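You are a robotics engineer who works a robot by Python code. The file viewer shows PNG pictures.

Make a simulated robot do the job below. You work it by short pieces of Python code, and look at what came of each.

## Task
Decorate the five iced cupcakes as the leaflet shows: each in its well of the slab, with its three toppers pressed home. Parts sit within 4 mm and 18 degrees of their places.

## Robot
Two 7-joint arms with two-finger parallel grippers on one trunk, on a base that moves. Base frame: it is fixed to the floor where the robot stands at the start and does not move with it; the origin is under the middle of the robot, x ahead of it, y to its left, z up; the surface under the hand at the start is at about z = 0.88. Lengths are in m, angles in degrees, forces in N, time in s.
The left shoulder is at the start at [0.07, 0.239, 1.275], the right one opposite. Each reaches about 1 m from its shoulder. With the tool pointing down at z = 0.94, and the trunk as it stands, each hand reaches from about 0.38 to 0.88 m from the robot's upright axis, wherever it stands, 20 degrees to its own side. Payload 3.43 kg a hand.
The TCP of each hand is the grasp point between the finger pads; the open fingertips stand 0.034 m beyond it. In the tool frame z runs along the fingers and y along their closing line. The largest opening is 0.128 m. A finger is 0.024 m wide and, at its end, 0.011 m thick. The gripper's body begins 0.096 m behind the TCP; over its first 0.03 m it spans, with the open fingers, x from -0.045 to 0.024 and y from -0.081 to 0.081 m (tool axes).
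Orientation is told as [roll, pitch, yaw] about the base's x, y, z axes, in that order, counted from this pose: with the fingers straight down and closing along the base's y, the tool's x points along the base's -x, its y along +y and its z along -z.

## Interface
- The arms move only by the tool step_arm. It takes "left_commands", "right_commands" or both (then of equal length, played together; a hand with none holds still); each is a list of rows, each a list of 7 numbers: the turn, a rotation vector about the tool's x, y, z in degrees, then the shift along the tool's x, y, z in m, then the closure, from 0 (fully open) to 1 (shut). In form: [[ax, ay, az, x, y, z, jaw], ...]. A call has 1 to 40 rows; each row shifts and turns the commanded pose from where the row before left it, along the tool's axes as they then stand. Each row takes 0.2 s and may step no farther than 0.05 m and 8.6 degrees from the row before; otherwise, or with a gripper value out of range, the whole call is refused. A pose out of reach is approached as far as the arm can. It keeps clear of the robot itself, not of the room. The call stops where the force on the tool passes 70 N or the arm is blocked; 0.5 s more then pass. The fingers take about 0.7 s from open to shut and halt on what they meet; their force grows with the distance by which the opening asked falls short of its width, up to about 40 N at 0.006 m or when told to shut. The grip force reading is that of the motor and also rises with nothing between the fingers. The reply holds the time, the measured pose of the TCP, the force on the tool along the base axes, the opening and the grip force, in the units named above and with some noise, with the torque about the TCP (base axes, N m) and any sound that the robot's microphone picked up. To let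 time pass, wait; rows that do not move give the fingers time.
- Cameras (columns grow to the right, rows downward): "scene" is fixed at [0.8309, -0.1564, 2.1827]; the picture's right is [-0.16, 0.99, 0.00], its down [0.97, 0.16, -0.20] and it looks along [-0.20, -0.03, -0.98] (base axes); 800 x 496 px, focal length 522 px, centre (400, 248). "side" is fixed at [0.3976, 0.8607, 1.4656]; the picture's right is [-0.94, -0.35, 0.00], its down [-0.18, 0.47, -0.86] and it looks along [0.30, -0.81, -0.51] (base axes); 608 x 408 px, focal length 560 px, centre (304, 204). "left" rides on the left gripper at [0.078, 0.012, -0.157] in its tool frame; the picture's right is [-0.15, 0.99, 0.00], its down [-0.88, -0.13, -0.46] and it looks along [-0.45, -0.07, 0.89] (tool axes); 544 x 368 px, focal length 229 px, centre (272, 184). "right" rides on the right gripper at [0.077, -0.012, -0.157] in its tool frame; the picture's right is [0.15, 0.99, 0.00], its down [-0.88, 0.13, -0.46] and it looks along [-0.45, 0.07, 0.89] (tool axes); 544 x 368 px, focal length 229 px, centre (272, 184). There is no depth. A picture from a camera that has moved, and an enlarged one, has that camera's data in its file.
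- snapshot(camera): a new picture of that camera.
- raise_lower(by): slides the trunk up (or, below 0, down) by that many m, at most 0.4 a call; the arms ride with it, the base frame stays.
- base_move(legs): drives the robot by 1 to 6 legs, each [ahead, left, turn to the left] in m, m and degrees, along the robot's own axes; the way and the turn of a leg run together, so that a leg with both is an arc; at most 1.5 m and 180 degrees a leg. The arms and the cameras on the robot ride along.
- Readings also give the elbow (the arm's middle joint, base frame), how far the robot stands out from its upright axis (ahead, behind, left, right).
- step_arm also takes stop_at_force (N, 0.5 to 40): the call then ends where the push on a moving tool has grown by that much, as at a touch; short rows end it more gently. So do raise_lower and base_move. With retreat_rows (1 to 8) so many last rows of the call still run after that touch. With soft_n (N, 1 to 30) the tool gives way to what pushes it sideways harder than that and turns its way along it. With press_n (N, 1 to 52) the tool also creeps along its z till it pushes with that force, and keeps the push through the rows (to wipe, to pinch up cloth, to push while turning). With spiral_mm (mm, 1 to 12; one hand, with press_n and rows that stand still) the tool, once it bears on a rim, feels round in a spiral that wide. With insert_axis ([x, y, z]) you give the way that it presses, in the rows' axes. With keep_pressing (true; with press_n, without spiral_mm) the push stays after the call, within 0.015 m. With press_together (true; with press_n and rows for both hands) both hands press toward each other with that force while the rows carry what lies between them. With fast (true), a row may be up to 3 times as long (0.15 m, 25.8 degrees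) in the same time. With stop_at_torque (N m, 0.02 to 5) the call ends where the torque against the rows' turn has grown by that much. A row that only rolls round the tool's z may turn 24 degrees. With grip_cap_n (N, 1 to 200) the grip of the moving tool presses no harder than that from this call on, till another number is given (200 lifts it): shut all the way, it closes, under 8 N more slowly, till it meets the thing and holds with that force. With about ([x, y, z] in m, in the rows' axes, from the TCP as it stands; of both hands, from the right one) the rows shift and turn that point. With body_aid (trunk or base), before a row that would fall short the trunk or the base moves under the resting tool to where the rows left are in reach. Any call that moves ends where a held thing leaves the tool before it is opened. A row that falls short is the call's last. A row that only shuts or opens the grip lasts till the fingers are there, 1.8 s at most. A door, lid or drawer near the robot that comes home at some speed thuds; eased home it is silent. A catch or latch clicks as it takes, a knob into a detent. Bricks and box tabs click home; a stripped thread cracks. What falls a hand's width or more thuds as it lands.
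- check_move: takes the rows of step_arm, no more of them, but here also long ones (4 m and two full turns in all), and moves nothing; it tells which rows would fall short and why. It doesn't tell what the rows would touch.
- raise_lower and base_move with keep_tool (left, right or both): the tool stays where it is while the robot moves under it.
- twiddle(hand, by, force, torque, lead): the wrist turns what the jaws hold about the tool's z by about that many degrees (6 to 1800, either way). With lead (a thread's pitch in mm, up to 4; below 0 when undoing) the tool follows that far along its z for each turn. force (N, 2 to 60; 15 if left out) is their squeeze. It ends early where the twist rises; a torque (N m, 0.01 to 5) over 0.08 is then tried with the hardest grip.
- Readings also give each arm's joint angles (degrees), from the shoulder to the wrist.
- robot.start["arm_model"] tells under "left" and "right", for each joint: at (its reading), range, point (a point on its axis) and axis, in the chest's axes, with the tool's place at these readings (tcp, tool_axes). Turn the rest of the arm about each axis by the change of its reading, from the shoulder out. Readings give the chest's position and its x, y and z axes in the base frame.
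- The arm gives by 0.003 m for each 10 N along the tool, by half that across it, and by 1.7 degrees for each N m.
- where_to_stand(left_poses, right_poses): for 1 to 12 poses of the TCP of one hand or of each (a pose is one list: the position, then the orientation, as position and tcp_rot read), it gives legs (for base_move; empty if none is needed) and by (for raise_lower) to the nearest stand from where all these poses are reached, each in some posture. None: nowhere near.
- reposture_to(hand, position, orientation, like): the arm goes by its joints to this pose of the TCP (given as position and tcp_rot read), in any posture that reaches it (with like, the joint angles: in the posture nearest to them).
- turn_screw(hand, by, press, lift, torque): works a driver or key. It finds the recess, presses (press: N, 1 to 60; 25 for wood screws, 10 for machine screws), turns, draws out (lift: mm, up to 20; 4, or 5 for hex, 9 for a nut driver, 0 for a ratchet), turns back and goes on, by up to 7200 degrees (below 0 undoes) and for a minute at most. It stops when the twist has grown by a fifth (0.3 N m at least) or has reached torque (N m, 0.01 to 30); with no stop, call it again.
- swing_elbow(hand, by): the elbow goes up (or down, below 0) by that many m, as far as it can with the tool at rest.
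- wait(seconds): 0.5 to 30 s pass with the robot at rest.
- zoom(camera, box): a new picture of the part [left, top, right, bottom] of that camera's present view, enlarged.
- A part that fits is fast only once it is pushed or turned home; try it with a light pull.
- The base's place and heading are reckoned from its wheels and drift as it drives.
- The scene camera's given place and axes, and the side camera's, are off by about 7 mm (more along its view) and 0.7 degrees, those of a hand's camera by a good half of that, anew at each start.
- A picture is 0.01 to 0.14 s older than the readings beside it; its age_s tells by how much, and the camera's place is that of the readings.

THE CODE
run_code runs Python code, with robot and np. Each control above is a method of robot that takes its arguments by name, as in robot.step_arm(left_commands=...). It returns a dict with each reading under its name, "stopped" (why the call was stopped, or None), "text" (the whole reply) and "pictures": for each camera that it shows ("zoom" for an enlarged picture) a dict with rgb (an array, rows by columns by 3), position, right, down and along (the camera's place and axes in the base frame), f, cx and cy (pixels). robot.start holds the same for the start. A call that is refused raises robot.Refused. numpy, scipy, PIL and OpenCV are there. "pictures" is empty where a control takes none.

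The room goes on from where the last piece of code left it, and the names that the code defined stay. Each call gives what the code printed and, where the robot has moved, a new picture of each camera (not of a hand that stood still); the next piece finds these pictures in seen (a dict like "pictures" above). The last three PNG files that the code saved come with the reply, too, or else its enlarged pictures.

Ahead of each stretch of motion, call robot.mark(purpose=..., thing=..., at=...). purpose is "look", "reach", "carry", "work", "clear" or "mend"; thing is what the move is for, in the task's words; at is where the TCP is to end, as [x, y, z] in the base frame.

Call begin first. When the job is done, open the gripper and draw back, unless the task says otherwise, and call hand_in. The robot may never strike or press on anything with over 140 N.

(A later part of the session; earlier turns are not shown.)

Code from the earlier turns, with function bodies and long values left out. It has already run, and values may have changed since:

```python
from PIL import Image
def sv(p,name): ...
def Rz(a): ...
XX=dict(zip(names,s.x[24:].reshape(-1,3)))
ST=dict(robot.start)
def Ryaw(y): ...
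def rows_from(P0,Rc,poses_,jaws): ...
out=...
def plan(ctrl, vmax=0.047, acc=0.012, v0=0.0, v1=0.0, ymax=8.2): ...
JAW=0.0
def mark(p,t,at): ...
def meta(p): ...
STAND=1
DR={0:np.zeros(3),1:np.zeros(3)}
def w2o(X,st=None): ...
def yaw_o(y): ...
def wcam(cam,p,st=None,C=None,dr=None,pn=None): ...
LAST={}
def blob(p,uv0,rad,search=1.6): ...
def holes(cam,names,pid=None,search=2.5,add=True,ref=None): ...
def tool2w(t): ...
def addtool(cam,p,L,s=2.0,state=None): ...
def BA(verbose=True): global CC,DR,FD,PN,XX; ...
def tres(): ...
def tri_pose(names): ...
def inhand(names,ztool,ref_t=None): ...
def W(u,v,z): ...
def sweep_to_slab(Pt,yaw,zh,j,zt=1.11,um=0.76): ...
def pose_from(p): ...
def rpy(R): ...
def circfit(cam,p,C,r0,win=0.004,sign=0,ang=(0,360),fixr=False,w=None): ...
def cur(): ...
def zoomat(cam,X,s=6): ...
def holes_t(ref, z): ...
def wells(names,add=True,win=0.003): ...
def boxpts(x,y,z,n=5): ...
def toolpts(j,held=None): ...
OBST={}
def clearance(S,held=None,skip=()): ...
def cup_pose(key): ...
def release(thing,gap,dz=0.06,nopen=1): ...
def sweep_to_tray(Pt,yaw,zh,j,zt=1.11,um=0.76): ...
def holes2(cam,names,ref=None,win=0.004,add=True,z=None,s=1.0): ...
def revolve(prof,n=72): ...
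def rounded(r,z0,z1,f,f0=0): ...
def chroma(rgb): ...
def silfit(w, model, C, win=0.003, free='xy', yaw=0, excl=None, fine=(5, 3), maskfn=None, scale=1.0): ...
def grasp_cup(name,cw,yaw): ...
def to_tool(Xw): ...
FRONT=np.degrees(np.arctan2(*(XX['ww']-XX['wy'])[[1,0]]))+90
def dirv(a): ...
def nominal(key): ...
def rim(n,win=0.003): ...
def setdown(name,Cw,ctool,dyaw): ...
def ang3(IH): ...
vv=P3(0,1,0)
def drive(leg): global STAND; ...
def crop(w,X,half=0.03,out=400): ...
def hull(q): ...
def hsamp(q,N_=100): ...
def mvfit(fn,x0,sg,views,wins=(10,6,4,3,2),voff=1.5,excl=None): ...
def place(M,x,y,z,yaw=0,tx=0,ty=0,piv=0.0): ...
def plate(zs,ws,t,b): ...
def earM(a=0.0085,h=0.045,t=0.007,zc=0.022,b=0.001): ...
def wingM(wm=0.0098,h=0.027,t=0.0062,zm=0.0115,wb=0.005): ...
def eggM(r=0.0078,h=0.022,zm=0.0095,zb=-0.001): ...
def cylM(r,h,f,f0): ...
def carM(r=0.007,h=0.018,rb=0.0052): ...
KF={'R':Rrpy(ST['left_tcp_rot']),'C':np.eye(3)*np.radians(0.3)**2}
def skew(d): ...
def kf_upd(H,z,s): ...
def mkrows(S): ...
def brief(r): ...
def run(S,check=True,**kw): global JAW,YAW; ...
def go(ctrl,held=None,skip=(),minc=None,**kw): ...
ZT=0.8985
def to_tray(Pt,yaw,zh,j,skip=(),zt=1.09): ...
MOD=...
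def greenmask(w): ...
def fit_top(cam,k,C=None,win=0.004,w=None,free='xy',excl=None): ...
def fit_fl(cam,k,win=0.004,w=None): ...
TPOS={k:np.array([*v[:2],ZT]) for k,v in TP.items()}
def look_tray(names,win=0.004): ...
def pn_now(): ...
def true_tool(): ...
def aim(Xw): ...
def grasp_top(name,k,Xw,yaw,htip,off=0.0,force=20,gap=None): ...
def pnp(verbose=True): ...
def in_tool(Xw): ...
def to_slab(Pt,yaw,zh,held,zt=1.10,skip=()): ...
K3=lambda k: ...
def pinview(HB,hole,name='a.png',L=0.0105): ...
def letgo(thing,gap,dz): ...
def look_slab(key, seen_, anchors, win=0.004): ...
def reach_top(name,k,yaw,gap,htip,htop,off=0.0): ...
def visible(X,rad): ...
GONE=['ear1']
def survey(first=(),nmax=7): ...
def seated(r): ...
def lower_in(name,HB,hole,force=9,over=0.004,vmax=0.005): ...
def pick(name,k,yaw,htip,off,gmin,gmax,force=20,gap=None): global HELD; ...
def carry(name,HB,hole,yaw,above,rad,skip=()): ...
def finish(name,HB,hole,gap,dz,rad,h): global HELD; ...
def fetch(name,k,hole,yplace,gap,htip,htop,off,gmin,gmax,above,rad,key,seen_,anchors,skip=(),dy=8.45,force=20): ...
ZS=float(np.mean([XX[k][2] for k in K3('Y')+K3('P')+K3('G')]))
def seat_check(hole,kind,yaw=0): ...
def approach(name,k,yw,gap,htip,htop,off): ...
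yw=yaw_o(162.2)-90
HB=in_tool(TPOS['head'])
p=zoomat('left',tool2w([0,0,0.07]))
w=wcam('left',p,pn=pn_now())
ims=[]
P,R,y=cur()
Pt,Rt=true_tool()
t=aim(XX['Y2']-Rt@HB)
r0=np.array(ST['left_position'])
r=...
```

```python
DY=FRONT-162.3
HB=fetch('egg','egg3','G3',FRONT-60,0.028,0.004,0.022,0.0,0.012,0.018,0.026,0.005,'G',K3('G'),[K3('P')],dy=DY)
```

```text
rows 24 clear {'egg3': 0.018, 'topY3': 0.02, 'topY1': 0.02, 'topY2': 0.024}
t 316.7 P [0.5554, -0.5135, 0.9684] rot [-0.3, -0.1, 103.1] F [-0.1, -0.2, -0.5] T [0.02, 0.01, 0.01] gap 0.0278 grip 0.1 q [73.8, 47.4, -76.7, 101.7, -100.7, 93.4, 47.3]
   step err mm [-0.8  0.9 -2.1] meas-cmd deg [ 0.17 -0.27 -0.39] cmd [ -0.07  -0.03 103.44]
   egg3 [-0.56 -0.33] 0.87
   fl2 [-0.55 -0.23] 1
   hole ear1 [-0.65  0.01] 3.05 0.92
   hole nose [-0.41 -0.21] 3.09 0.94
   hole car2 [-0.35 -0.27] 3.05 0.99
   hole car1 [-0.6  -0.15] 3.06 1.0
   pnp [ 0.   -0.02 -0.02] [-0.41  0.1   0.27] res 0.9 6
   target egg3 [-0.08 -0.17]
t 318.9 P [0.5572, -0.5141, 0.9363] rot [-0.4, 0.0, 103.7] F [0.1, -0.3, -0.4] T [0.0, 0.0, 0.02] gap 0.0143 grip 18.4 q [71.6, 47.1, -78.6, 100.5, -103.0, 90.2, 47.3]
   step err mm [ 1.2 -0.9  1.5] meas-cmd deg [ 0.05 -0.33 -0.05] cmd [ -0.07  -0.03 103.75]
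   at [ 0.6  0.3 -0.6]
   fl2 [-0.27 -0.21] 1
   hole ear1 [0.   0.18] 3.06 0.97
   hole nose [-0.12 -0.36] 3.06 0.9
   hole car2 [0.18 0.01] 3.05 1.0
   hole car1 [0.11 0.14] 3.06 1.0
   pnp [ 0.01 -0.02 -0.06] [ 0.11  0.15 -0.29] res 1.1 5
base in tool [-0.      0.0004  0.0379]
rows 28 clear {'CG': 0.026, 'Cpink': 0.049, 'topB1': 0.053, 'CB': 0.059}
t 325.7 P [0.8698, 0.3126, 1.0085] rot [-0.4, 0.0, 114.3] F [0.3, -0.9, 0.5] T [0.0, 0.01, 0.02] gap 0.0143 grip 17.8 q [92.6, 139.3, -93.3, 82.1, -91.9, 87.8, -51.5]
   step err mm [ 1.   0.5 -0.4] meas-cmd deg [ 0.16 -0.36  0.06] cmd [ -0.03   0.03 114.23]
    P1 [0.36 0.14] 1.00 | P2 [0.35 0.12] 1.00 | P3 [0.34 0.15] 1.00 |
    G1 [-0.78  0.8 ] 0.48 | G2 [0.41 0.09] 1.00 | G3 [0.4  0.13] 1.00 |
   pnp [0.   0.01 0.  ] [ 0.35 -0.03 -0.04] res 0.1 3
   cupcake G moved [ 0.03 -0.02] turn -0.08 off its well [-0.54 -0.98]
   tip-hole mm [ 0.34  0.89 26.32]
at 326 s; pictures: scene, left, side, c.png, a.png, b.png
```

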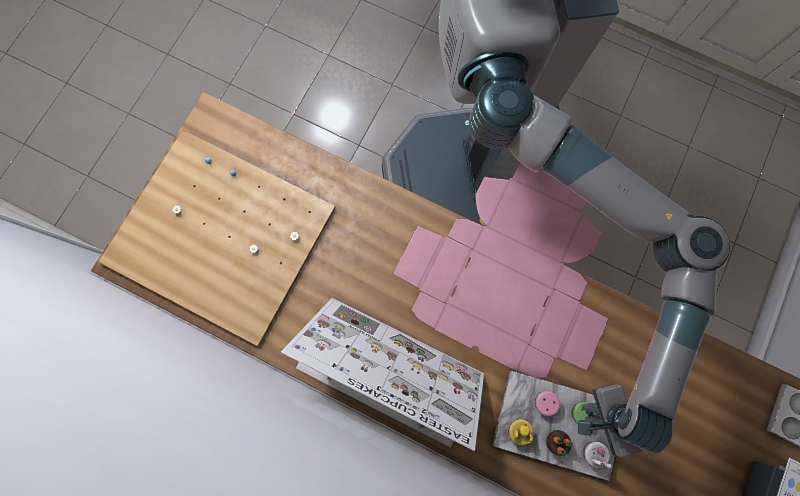

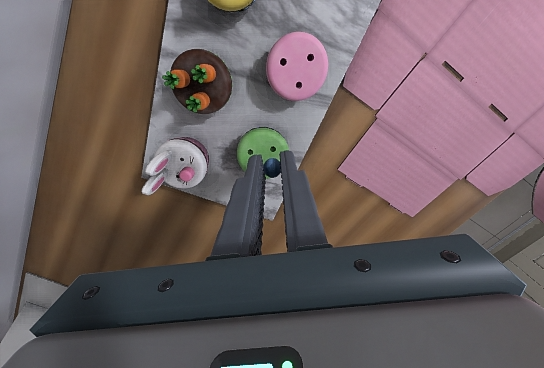

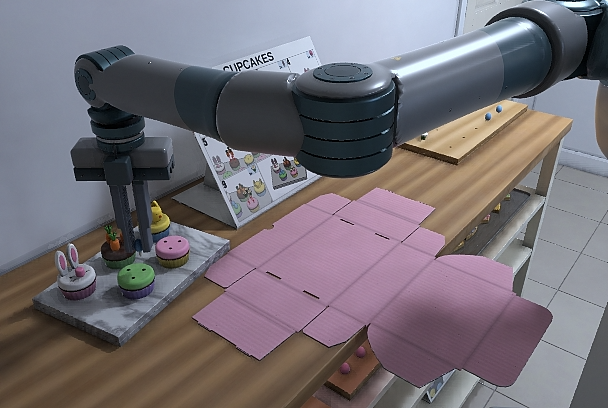

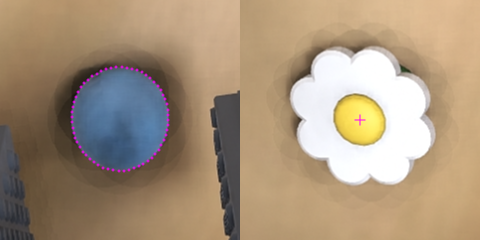

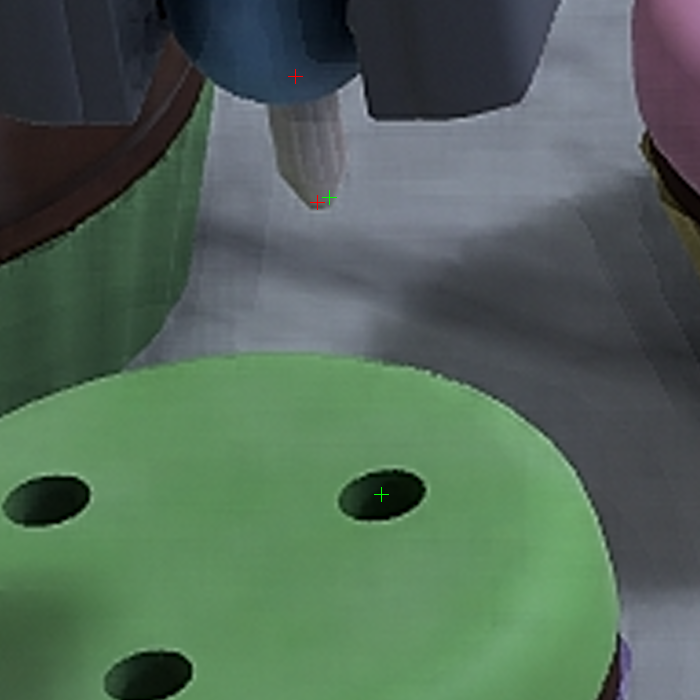

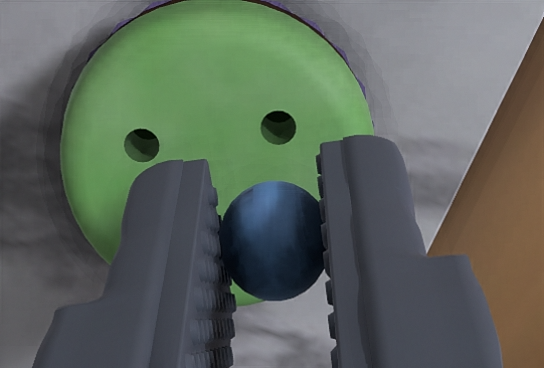

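```python
ok=finish('egg',HB,'G3',0.025,0.038,0.008,0.022)
assert ok
Image.open('a.png').save('d.png')
HB=fetch('egg','egg2','G1',FRONT-60,0.028,0.004,0.022,-0.0035,0.012,0.018,0.028,0.005,'G',['G1','G2'],[K3('P')],skip=('topG3',),dy=DY)
Image.open('d.png').save('c.png')
```

```text
t 328.0 P [0.8676, 0.3122, 0.9694] rot [-0.4, -0.1, 114.2] F [0.3, 0.6, 6.4] T [0.04, -0.03, 0.0] gap 0.0143 grip 17.8 q [96.7, 139.3, -97.9, 81.5, -94.8, 85.5, -51.6]
    ['heard: snap']
   step err mm [-1.9  0.5  2.2] meas-cmd deg [ 0.27 -0.29 -0.03] cmd [ -0.03   0.03 114.23]
   to home mm [-1.9  0.5 -1.8]
t 330.9 P [0.867, 0.311, 1.0062] rot [-0.4, -0.1, 114.2] F [0.4, 0.3, -0.2] T [-0.01, 0.02, -0.02] gap 0.0246 grip 0.0 q [93.1, 139.4, -93.7, 82.3, -92.3, 87.8, -51.3]
   step err mm [-0.6 -1.2 -1.2] meas-cmd deg [ 0.27 -0.29 -0.03] cmd [ -0.03   0.03 114.23]
rows 29 clear {'egg2': 0.018, 'topG3': 0.022, 'CG': 0.044, 'topB1': 0.049}
t 337.8 P [0.4417, -0.6327, 0.9702] rot [-0.1, -0.1, 103.5] F [-0.6, 0.7, 0.7] T [-0.02, -0.01, 0.03] gap 0.0276 grip 0.1 q [79.1, 26.3, -81.9, 82.8, -100.2, 91.9, 50.6]
   step err mm [ 1.   0.6 -0.7] meas-cmd deg [ 0.12 -0.07  0.01] cmd [ -0.02  -0.02 103.51]
   egg2 [0.27 0.98] 0.64
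   egg1 [0.06 0.59] 0.94
   fl2 [0.83 1.95] 0.91
   hole car2 [0.35 1.31] 3.08 0.92
   hole wing2 [0.43 0.98] 3.09 0.78
   hole wing1 [0.31 0.63] 3.08 0.99
   hole head [0.72 1.04] 3.1 0.98
   hole egg3 [0.3  1.69] 3.06 0.93
   pnp [ 0.02 -0.01  0.04] [ 0.14 -1.    0.58] res 0.9 6
   new Hhead [-0.05  0.14  0.  ]
   new Hegg3 [-0.26  0.05  0.  ]
   target egg2 [ 0.18 -0.02]
t 340.1 P [0.441, -0.633, 0.9357] rot [-0.2, -0.2, 103.5] F [-1.0, 0.4, 1.1] T [0.02, 0.01, -0.01] gap 0.0146 grip 19.3 q [76.6, 25.9, -82.9, 81.6, -102.2, 89.4, 49.9]
   step err mm [ 0.2 -1.  -0.7] meas-cmd deg [ 0.22 -0.14  0.04] cmd [ -0.02  -0.02 103.46]
   at [-0.3 -0.  -0.5]
   egg1 [-0.92  0.78] 0.84
   fl2 [0.39 2.39] 0.91
   hole car2 [-0.49  1.59] 3.07 1.0
   hole wing2 [-0.56  1.15] 3.09 0.77
   hole wing1 [-0.76  0.86] 3.08 0.92
   hole head [-0.34  1.02] 3.09 1.0
   hole egg3 [-0.12  2.18] 3.04 0.98
   pnp [0.11 0.02 0.02] [-0.91 -0.89  0.45] res 0.9 7
base in tool [0.0032 0.0008 0.0375]
rows 32 clear {'CG': 0.028, 'CW': 0.061, 'topW2': 0.062, 'topB1': 0.068}
t 347.5 P [0.871, 0.339, 1.0087] rot [-0.2, -0.1, 114.2] F [0.0, -0.1, -0.6] T [0.01, -0.01, -0.01] gap 0.0146 grip 19.0 q [94.4, 139.6, -92.2, 78.1, -93.7, 89.7, -56.0]
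   step err mm [ 1.3  0.9 -0.3] meas-cmd deg [ 0.17 -0.14 -0.04] cmd [ -0.     0.01 114.23]
    P1 [0.23 0.98] 1.00 | P2 [0.12 1.07] 1.00 | P3 [0.26 1.11] 1.00 |
    G1 [-0.13  0.44] 1.00 | G2 [-0.14  0.66] 1.00 |
   pnp [0.01 0.01 0.  ] [ 0.34 -0.43 -1.01] res 0.2 3
   cupcake G moved [-0.28 -0.23] turn 0.41 off its well [-0.78 -1.23]
   tip-hole mm [ 0.26  0.69 26.43]
at 347 s; pictures: scene, left, side, a.png, b.png, c.png
```

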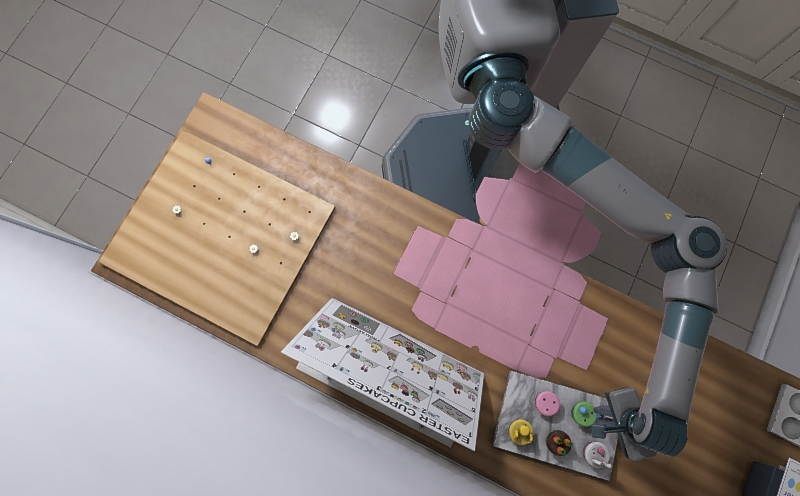

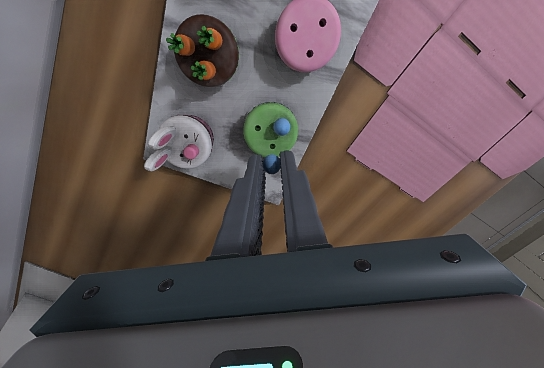

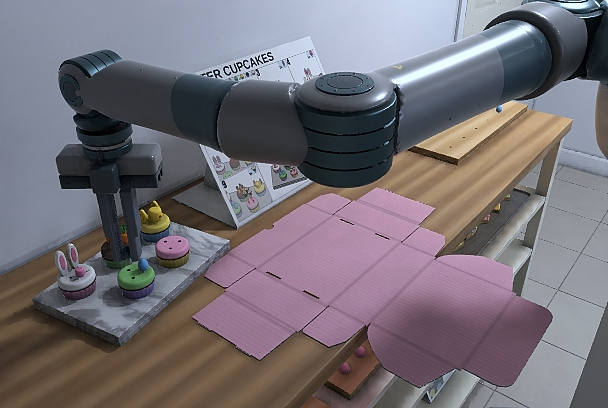

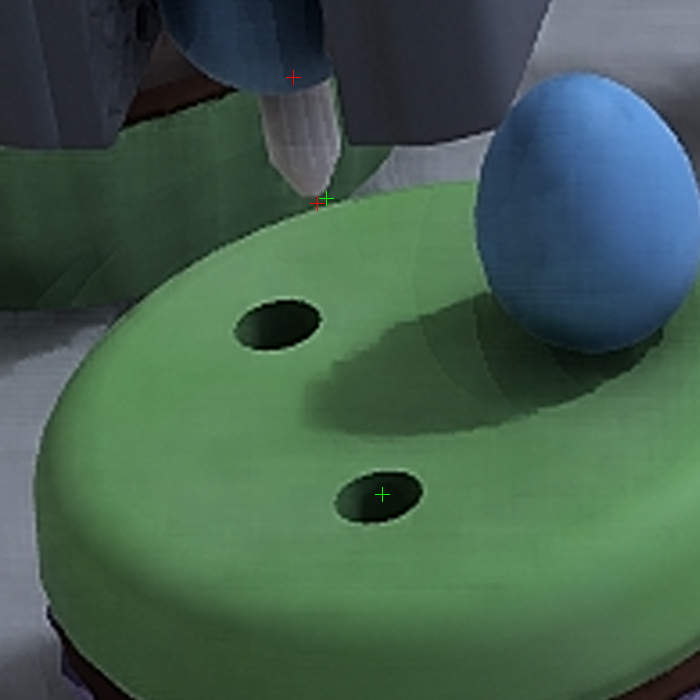

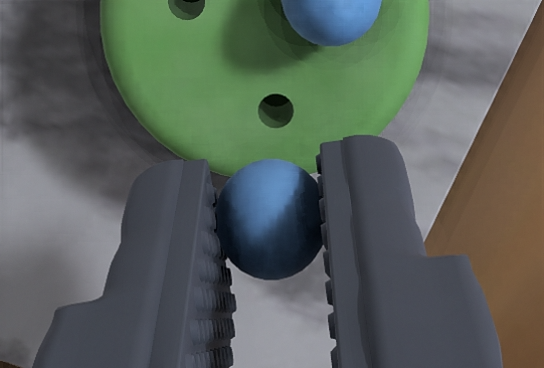

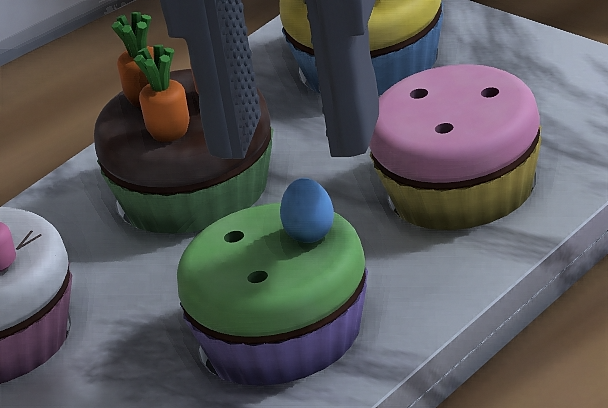

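```python
ok=finish('egg',HB,'G1',0.024,0.038,0.008,0.022)
assert ok
Image.open('a.png').save('d.png')
HB=fetch('egg','egg1','G2',FRONT,0.028,0.004,0.022,0.0035,0.012,0.018,0.03,0.005,'G',['G2'],[K3('P')],skip=('topG3','topG1'),dy=DY)
Image.open('d.png').save('c.png')
```

```text
t 349.7 P [0.8691, 0.3361, 0.9702] rot [-0.5, -0.1, 114.2] F [1.6, 0.9, 4.2] T [0.04, -0.02, 0.02] gap 0.0146 grip 19.2 q [98.3, 139.8, -96.9, 77.6, -96.2, 86.8, -56.1]
    ['heard: snap']
   step err mm [-1.7 -2.2  2.9] meas-cmd deg [ 0.3  -0.41 -0.03] cmd [ -0.     0.01 114.23]
   to home mm [-1.7 -2.2 -1.1]
t 352.4 P [0.8698, 0.3375, 1.0055] rot [-0.3, -0.1, 114.0] F [-0.3, 0.8, -0.4] T [0.0, 0.01, -0.02] gap 0.0236 grip 0.0 q [94.6, 139.7, -92.9, 78.4, -93.7, 89.2, -55.7]
   step err mm [ 0.7  1.4 -2.7] meas-cmd deg [ 0.22 -0.23 -0.23] cmd [ -0.     0.01 114.23]
rows 31 clear {'egg1': 0.018, 'topG1': 0.023, 'topG3': 0.023, 'CG': 0.044}
t 359.8 P [0.4253, -0.7085, 0.9699] rot [-0.1, 0.0, 163.3] F [0.1, 0.4, 0.3] T [0.0, -0.02, -0.03] gap 0.0272 grip 0.0 q [80.9, 15.3, -82.2, 61.9, -100.4, 90.4, 100.6]
   step err mm [0.  0.6 0.4] meas-cmd deg [ 0.1  -0.03 -0.19] cmd [  0.    -0.   163.48]
   egg1 [-1.27 -0.19] 1.0
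   hole car2 [-1.78 -0.37] 3.06 1.0
   hole car1 [-1.81 -0.34] 3.04 1.0
   hole wing2 [-1.53 -0.11] 3.05 1.0
   hole wing1 [-1.51 -0.04] 3.04 0.83
   hole egg2 [-1.51 -0.35] 3.04 0.95
   pnp [ 0.02 -0.05  0.04] [-0.59 -0.95 -0.94] res 0.8 5
   new Hegg2 [ 0.04 -0.09  0.  ]
   target egg1 [ 0.15 -0.04]
t 362.2 P [0.4236, -0.71, 0.9358] rot [-0.2, 0.2, 163.8] F [0.2, -0.5, -0.1] T [-0.06, 0.01, -0.01] gap 0.0145 grip 18.1 q [78.6, 14.5, -83.1, 60.1, -101.8, 87.9, 100.4]
   step err mm [ 0.5 -0.9 -0.1] meas-cmd deg [ 0.14 -0.25  0.1 ] cmd [  0.   -0.  163.7]
   at [1.1 0.9 2. ]
   hole car2 [-0.71  2.53] 3.09 1.0
   hole car1 [-1.5   2.96] 3.09 1.0
   hole wing2 [-0.75  1.91] 3.08 0.91
   hole wing1 [-0.95  1.38] 3.07 0.89
   hole egg2 [-1.41  2.07] 3.09 0.98
   pnp [0.03 0.   0.05] [ 0.65 -1.82  0.74] res 1.3 5
base in tool [-0.0043  0.      0.0381]
rows 33 clear {'CG': 0.03, 'topB1': 0.039, 'topB3': 0.051, 'topW2': 0.051}
t 370.0 P [0.8934, 0.3206, 1.0105] rot [0.0, 0.2, 174.1] F [0.6, 0.1, -0.8] T [0.01, -0.03, 0.01] gap 0.0145 grip 18.3 q [95.4, 136.1, -92.0, 75.3, -94.3, 90.5, 4.7]
   step err mm [-1.  1. -0.] meas-cmd deg [-0.02 -0.2  -0.14] cmd [  0.01   0.03 174.27]
    P1 [-0.09  0.31] 1.00 | P2 [-0.1   0.32] 1.00 | P3 [-0.07  0.33] 1.00 |
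    G2 [-0.19  0.75] 1.00 |
   pnp [0.   0.01 0.  ] [ 0.23 -0.13 -0.14] res 0.1 3
   cupcake G moved [-0.09  0.46] turn 0 off its well [-0.86 -0.78]
   tip-hole mm [-1.54 -0.14 27.08]
at 370 s; pictures: scene, left, side, a.png, b.png, c.png
```

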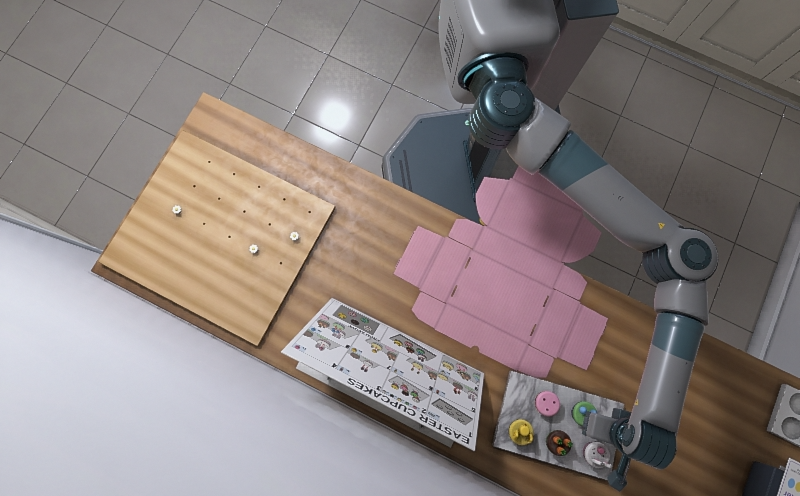

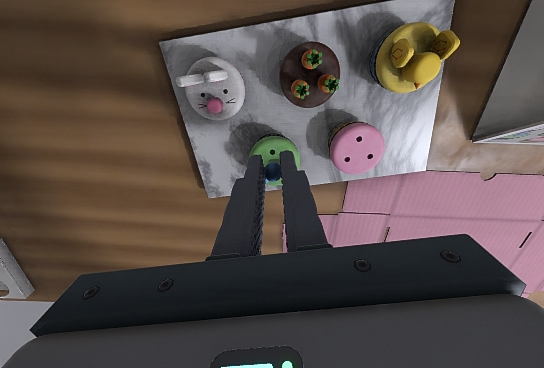

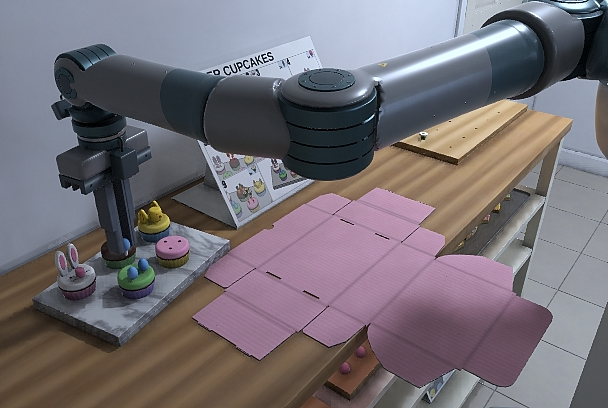

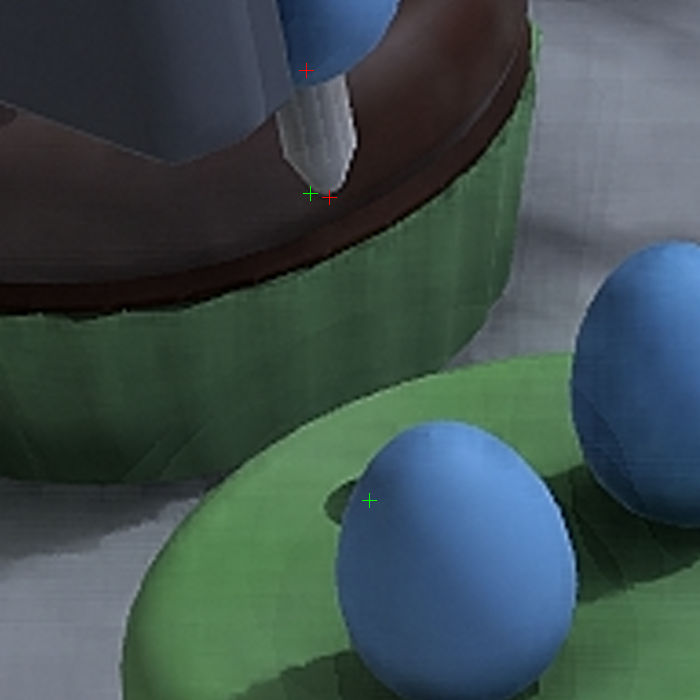

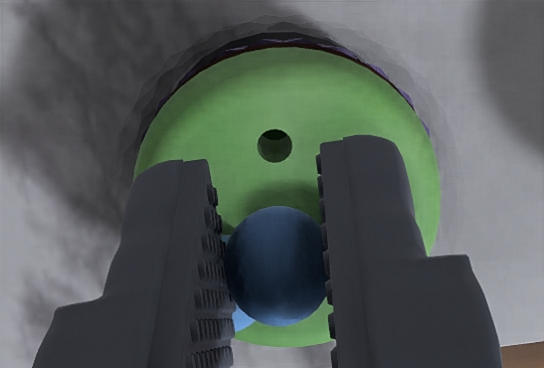

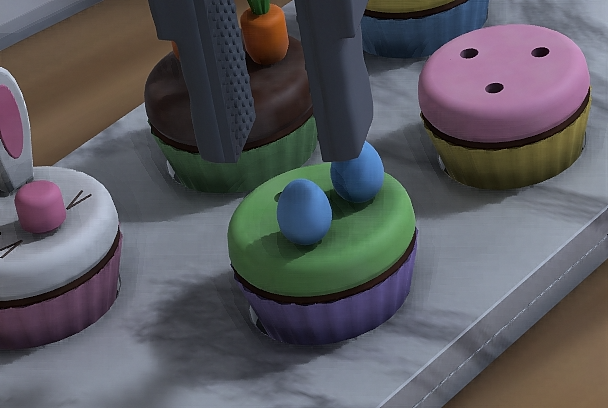

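```python
ok=finish('egg',HB,'G2',0.024,0.038,0.008,0.022)
assert ok
yw=yaw_o(102.3); t=w2o([*XX['f1'][:2],ZT])+Ryaw(yw)@[-0.005,0,0]; P,R,y=cur()
out=(t[:2]-np.array(ST['chest position'][:2])-Rz(ST['robot x, y, heading'][2])[:2,:2]@[0.0657,0.242]); print('radius',np.linalg.norm(out)); out/=np.linalg.norm(out)
for ex in (0,0.005,0.01,0.015,0.02):
    tt=t[:2]+out*ex
    L=[(np.r_[P[:2],1.08],Ryaw(y)),(W(0.76,0.25,1.10),Ryaw(150)),(W(0.75,-0.12,1.10),Ryaw(125)),(np.r_[tt,1.08],Ryaw(yw)),(np.r_[tt,0.97],Ryaw(yw)),(np.r_[tt,0.937],Ryaw(yw))]
    print(ex,robot.check_move(left_commands=rows_from(P,KF['R'],L,[0.7]*len(L)))['text'][:130])
```

```text
t 372.3 P [0.8949, 0.322, 0.9691] rot [-0.1, 0.2, 174.2] F [0.2, 0.5, 4.3] T [0.07, 0.02, 0.01] gap 0.0145 grip 18.9 q [98.1, 135.7, -97.4, 73.9, -95.3, 86.6, 4.2]
    ['heard: snap']
   step err mm [-0.1  1.2  0.7] meas-cmd deg [ 0.09 -0.18 -0.07] cmd [  0.01   0.03 174.27]
   to home mm [-0.1  1.2 -3.3]
NOT SEATED
Traceback (most recent call last):
  File "code79", line 2, in <module>
    assert ok
           ^^
AssertionError
at 372 s; pictures: scene, left, side, a.png, b.png
```

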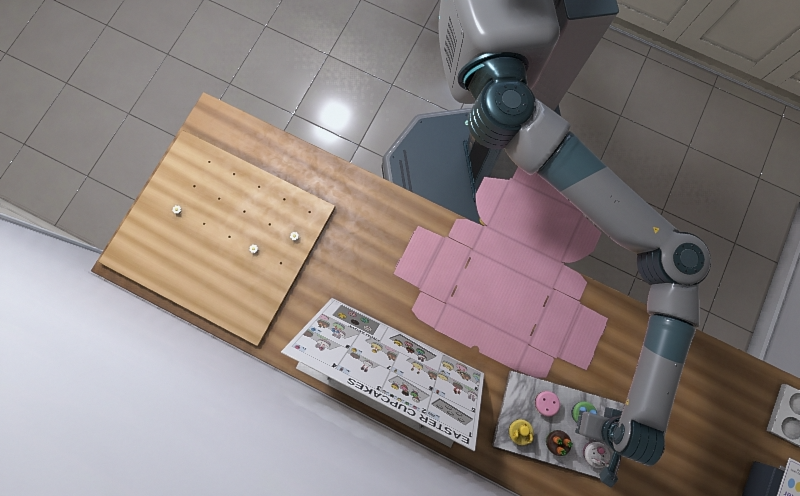

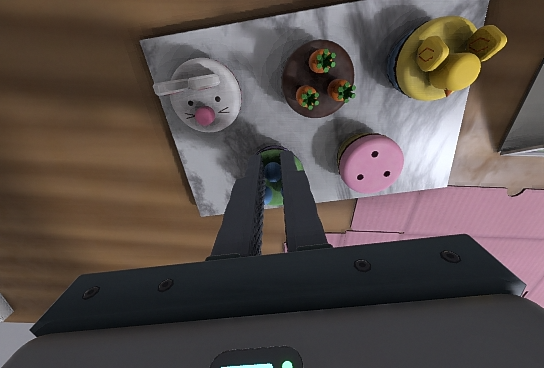

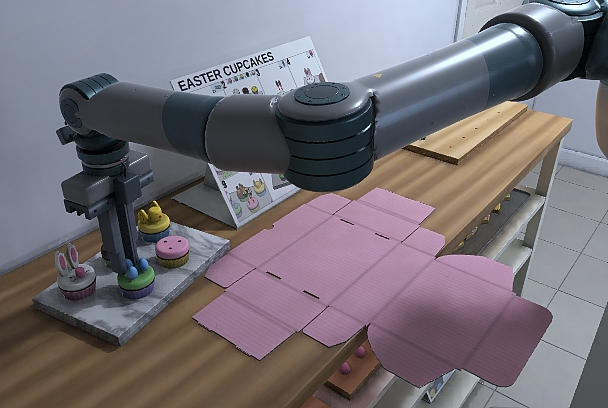

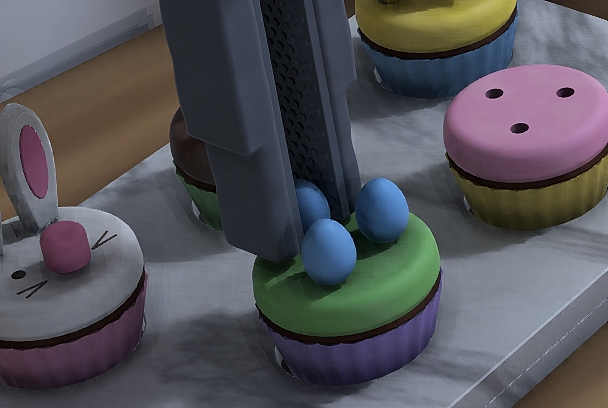

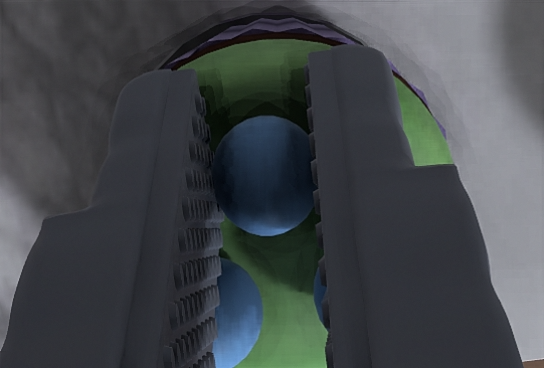

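```python
def seated(r): return -0.0045<r['left_position'][2]-LAST['home'][2]<0.0025
r=letgo('egg',0.024,0.038); OBST['topG2']=(XX['G2'].copy(),0.008,ZS+0.022); HELD=[]
ims=[seat_check(k,'egg')['im'] for k in K3('G')]; Image.fromarray(ims[1]).save('a.png'); sv(zoomat('left',XX['G2']+[-0.012,0,0.01]),'b.png')
yw=yaw_o(102.3); t=w2o([*XX['f1'][:2],ZT])+Ryaw(yw)@[-0.005,0,0]; P,R,y=cur()
out=(t[:2]-np.array(ST['chest position'][:2])-Rz(ST['robot x, y, heading'][2])[:2,:2]@[0.0657,0.242]); print('radius',np.linalg.norm(out)); out/=np.linalg.norm(out)
for ex in (0,0.005,0.01,0.015,0.02):
    tt=t[:2]+out*ex
    L=[(np.r_[P[:2],1.08],Ryaw(y)),(W(0.76,0.25,1.10),Ryaw(150)),(W(0.75,-0.12,1.10),Ryaw(125)),(np.r_[tt,1.08],Ryaw(yw)),(np.r_[tt,0.97],Ryaw(yw)),(np.r_[tt,0.937],Ryaw(yw))]
    print(ex,robot.check_move(left_commands=rows_from(P,KF['R'],L,[0.7]*len(L)))['text'][:130])
```

```text
t 375.1 P [0.8938, 0.3207, 1.0075] rot [0.0, 0.1, 174.2] F [0.1, 0.5, 0.9] T [0.02, 0.01, -0.02] gap 0.0239 grip 0.1 q [94.2, 135.7, -93.0, 74.7, -93.1, 89.1, 4.6]
   step err mm [-1.1 -1.3  0.4] meas-cmd deg [ 0.   -0.07 -0.07] cmd [  0.01   0.03 174.27]
   seat G1 [-0.08 -0.07 -0.26] 0.93
   seat G2 [ 0.12  0.11 -0.01] 0.72
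   seat G3 [-0.05 -0.04 -0.27] 0.98
radius 0.7628991120293355
0 every row is in reach
0.005 left hand would fall short: row 6 (row 6: the arm is stretched; short by 0.01 m and 0.0 degrees; the last pose is in reach with th
0.01 left hand would fall short: row 4, 5, 6 (row 4: the arm is stretched; short by 0.003 m and 0.0 degrees; the last pose is in reach 
0.015 left hand would fall short: row 4, 5, 6 (row 4: the arm is stretched; short by 0.009 m and 0.0 degrees; no clear posture reaches t
0.02 left hand would fall short: row 4, 5, 6 (row 4: the arm is stretched; short by 0.014 m and 1.0 degrees; no clear posture reaches t
at 375 s; pictures: scene, left, side, a.png, b.png
```

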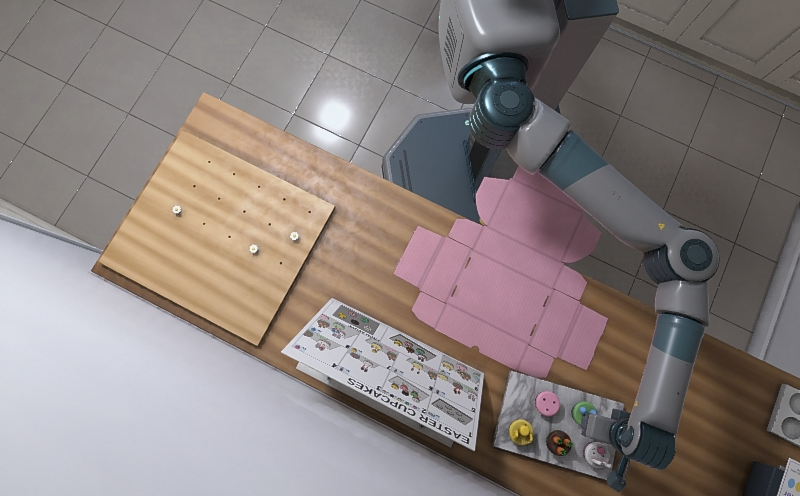

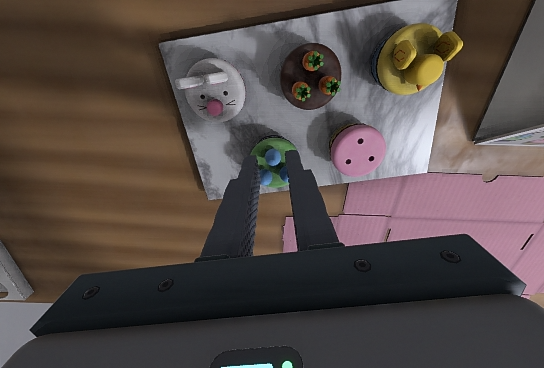

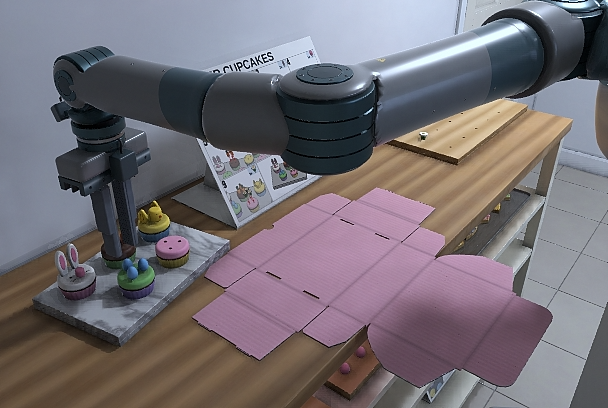

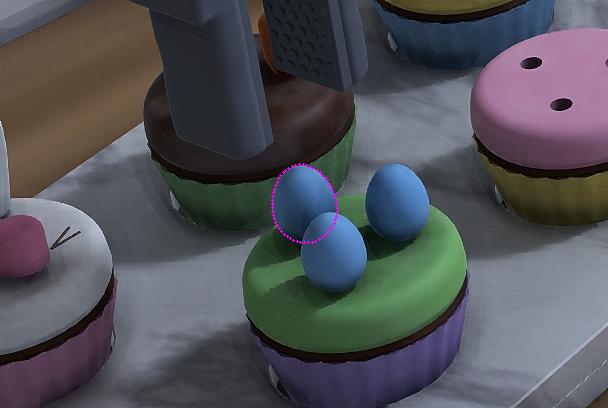

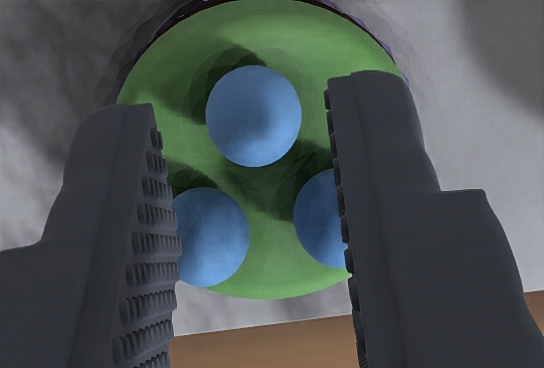

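```python
hd=ST['robot x, y, heading'][2]+np.degrees(DR[STAND][2]); leg=Rz(-hd)@vv*(-0.07); P,R,y=cur()
print(clearance([[*(P-w2o(vv*s_)+w2o([0,0,0])),y,JAW] for s_ in np.linspace(0,0.08,9)]))
mark('reach','flower',[*w2o(XX['f3'])[:2],ZT+0.04])
r=drive(leg)
hh=holes2('left',K3('P'),win=0.006,add=False); Image.fromarray(LAST['im']).save('a.png')
if hh:
    d=np.mean([hh[k]-XX[k] for k in hh],0); DR[STAND][:2]-=d[:2]; print('drift change',-d*1e3)
```

```text
{'topG3': 0.017, 'topG2': 0.017, 'topG1': 0.017, 'topB1': 0.037}
t 377.0 P [0.8754, 0.2547, 1.0058] rot [0.0, 0.1, 174.1] F [0.1, 0.5, -0.8] T [-0.03, 0.0, 0.0] gap 0.0239 grip 0.0 q [94.2, 135.7, -93.0, 74.7, -93.1, 89.1, 4.5]
[0.0756, -0.0992, -71.5]
   left P1 [1.21 0.29] r 3.05 inl 0.81
   left P2 [1.14 0.37] r 3.03 inl 1.0
   left P3 [1.2  0.41] r 3.03 inl 1.0
drift change [-1.1824 -0.355  -0.    ]
at 377 s; pictures: scene, right, left, side, a.png
```

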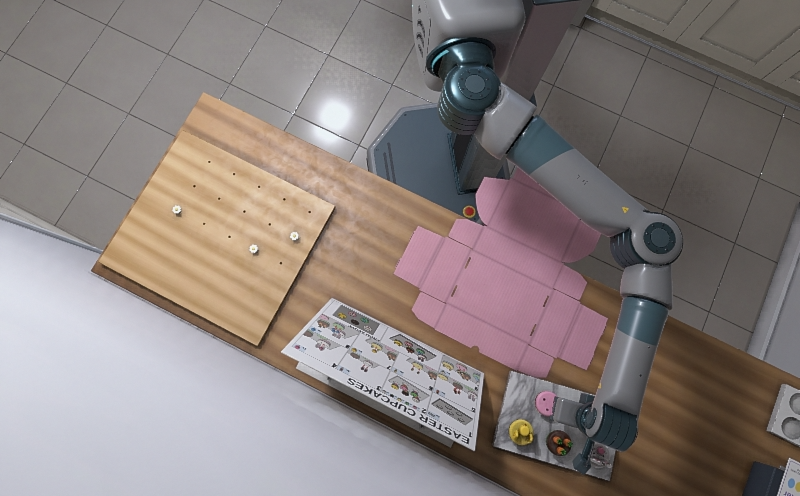

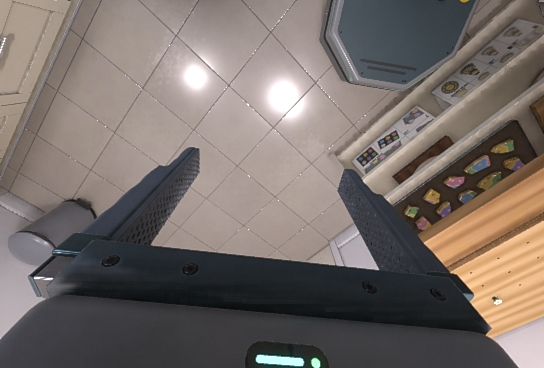

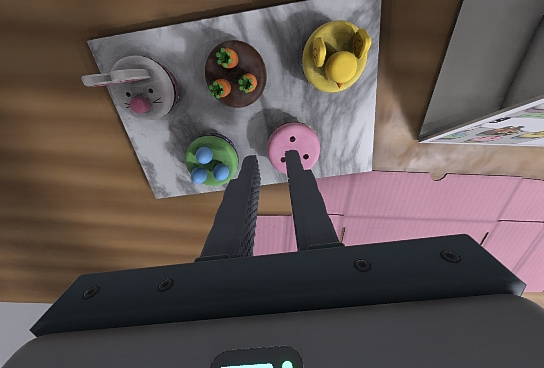

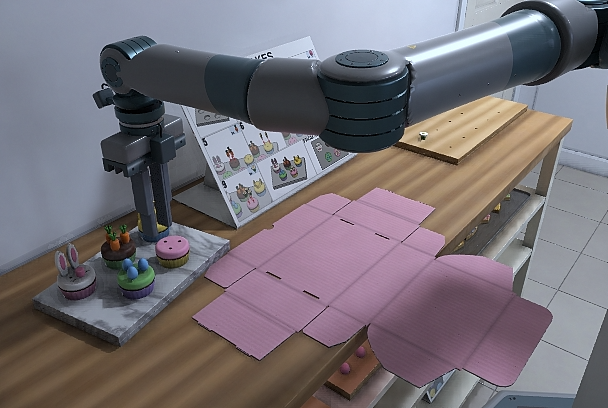

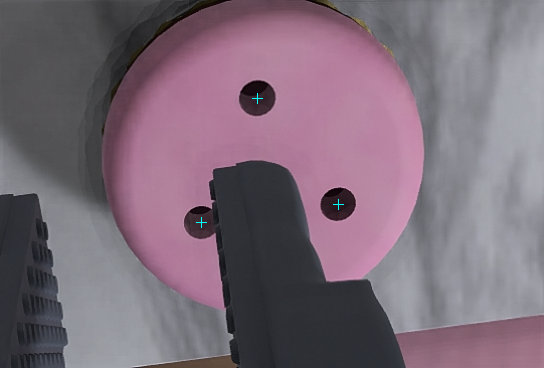

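```python
for i in '123': TPOS['fl'+i][:2]=XX['f'+i][:2]
yw=yaw_o(FRONT-DY)
o=approach('flower','fl3',yw,0.033,0.006,0.018,0.0); assert o['fl3']['inl']>0.6
HB=pick('flower','fl3',yw,0.006,0.0,0.010,0.022)
sv(zoomat('left',tool2w([0,0,0.03])),'c.png')
carry('flower',HB,'P3',yaw_o(FRONT),0.028,0.005)
look_slab('P',K3('P'),[]); pinview(HB,'P3',L=0.011); sv(zoomat('left',tool2w([0,0,0.05])),'b.png')
```

```text
rows 23 clear {'fl3': 0.018, 'topG3': 0.03, 'topG2': 0.04, 'Cpink': 0.043}
t 382.8 P [0.5759, -0.4413, 0.9643] rot [-0.2, -0.1, 163.2] F [-0.3, 0.1, -0.3] T [0.02, 0.02, 0.0] gap 0.0326 grip 0.2 q [73.0, 66.8, -80.8, 121.2, -98.9, 88.0, 108.7]
   step err mm [-2.3  1.3 -1.6] meas-cmd deg [ 0.22  0.04 -0.29] cmd [ -0.04  -0.02 163.43]
   fl3 [-1.28  0.76] 0.97
   fl2 [-1.4   0.72] 1
   hole ear1 [-1.72  1.39] 3.05 1.0
   hole nose [-1.13  0.79] 3.06 0.94
   hole car3 [-1.31  1.17] 3.06 0.94
   hole car2 [-1.6   0.88] 3.07 1.0
   hole car1 [-1.93  1.17] 3.05 1.0
   hole egg3 [-1.21  0.9 ] 3.05 1.0
   pnp [ 0.03  0.04 -0.13] [ 0.25 -1.3  -0.34] res 1.1 8
   target fl3 [-0.07 -0.25]
t 385.0 P [0.5766, -0.4429, 0.9372] rot [-0.2, -0.1, 163.6] F [-0.7, 0.3, -0.1] T [0.01, 0.01, -0.02] gap 0.0197 grip 18.4 q [70.1, 66.4, -81.7, 120.3, -101.8, 85.4, 108.7]
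   step err mm [-1.1 -2.1  0.3] meas-cmd deg [ 0.17  0.04 -0.16] cmd [ -0.04  -0.02 163.76]
   at [-2.7  1.1 -0.3]
   fl2 [-2.48  1.37] 1
   hole ear1 [-2.96  1.6 ] 3.06 1.0
   hole nose [-2.43  1.57] 3.06 0.92
   hole car2 [-2.45  1.29] 3.06 1.0
   hole car1 [-2.88  1.34] 3.05 1.0
   hole egg3 [-2.36  1.37] 3.06 1.0
   pnp [0.03 0.01 0.01] [ 0.3  -2.58 -0.89] res 1.3 6
base in tool [0.0015 0.0003 0.0396]
rows 24 clear {'Cpink': 0.027, 'topY2': 0.062, 'topG3': 0.065, 'CY': 0.066}
t 391.1 P [0.8656, 0.2198, 1.0146] rot [-0.3, 0.2, 173.9] F [0.7, 0.1, 0.3] T [0.0, 0.0, 0.02] gap 0.0197 grip 18.2 q [90.8, 136.5, -93.3, 82.2, -90.6, 87.0, 11.1]
   step err mm [ 4.4 -0.7  3.6] meas-cmd deg [ 0.28 -0.23 -0.34] cmd [ -0.08   0.03 174.14]
    P1 [-1.29  0.08] 0.57 | P2 [-1.34  0.15] 1.00 | P3 [-1.26  0.19] 1.00 |
   cupcake P moved [-1.31  0.17] turn -0.03 off its well [-1.26 -0.52]
   tip-hole mm [ 5.5  -1.98 29.2 ]
at 391 s; pictures: scene, left, side, c.png, a.png, b.png
```

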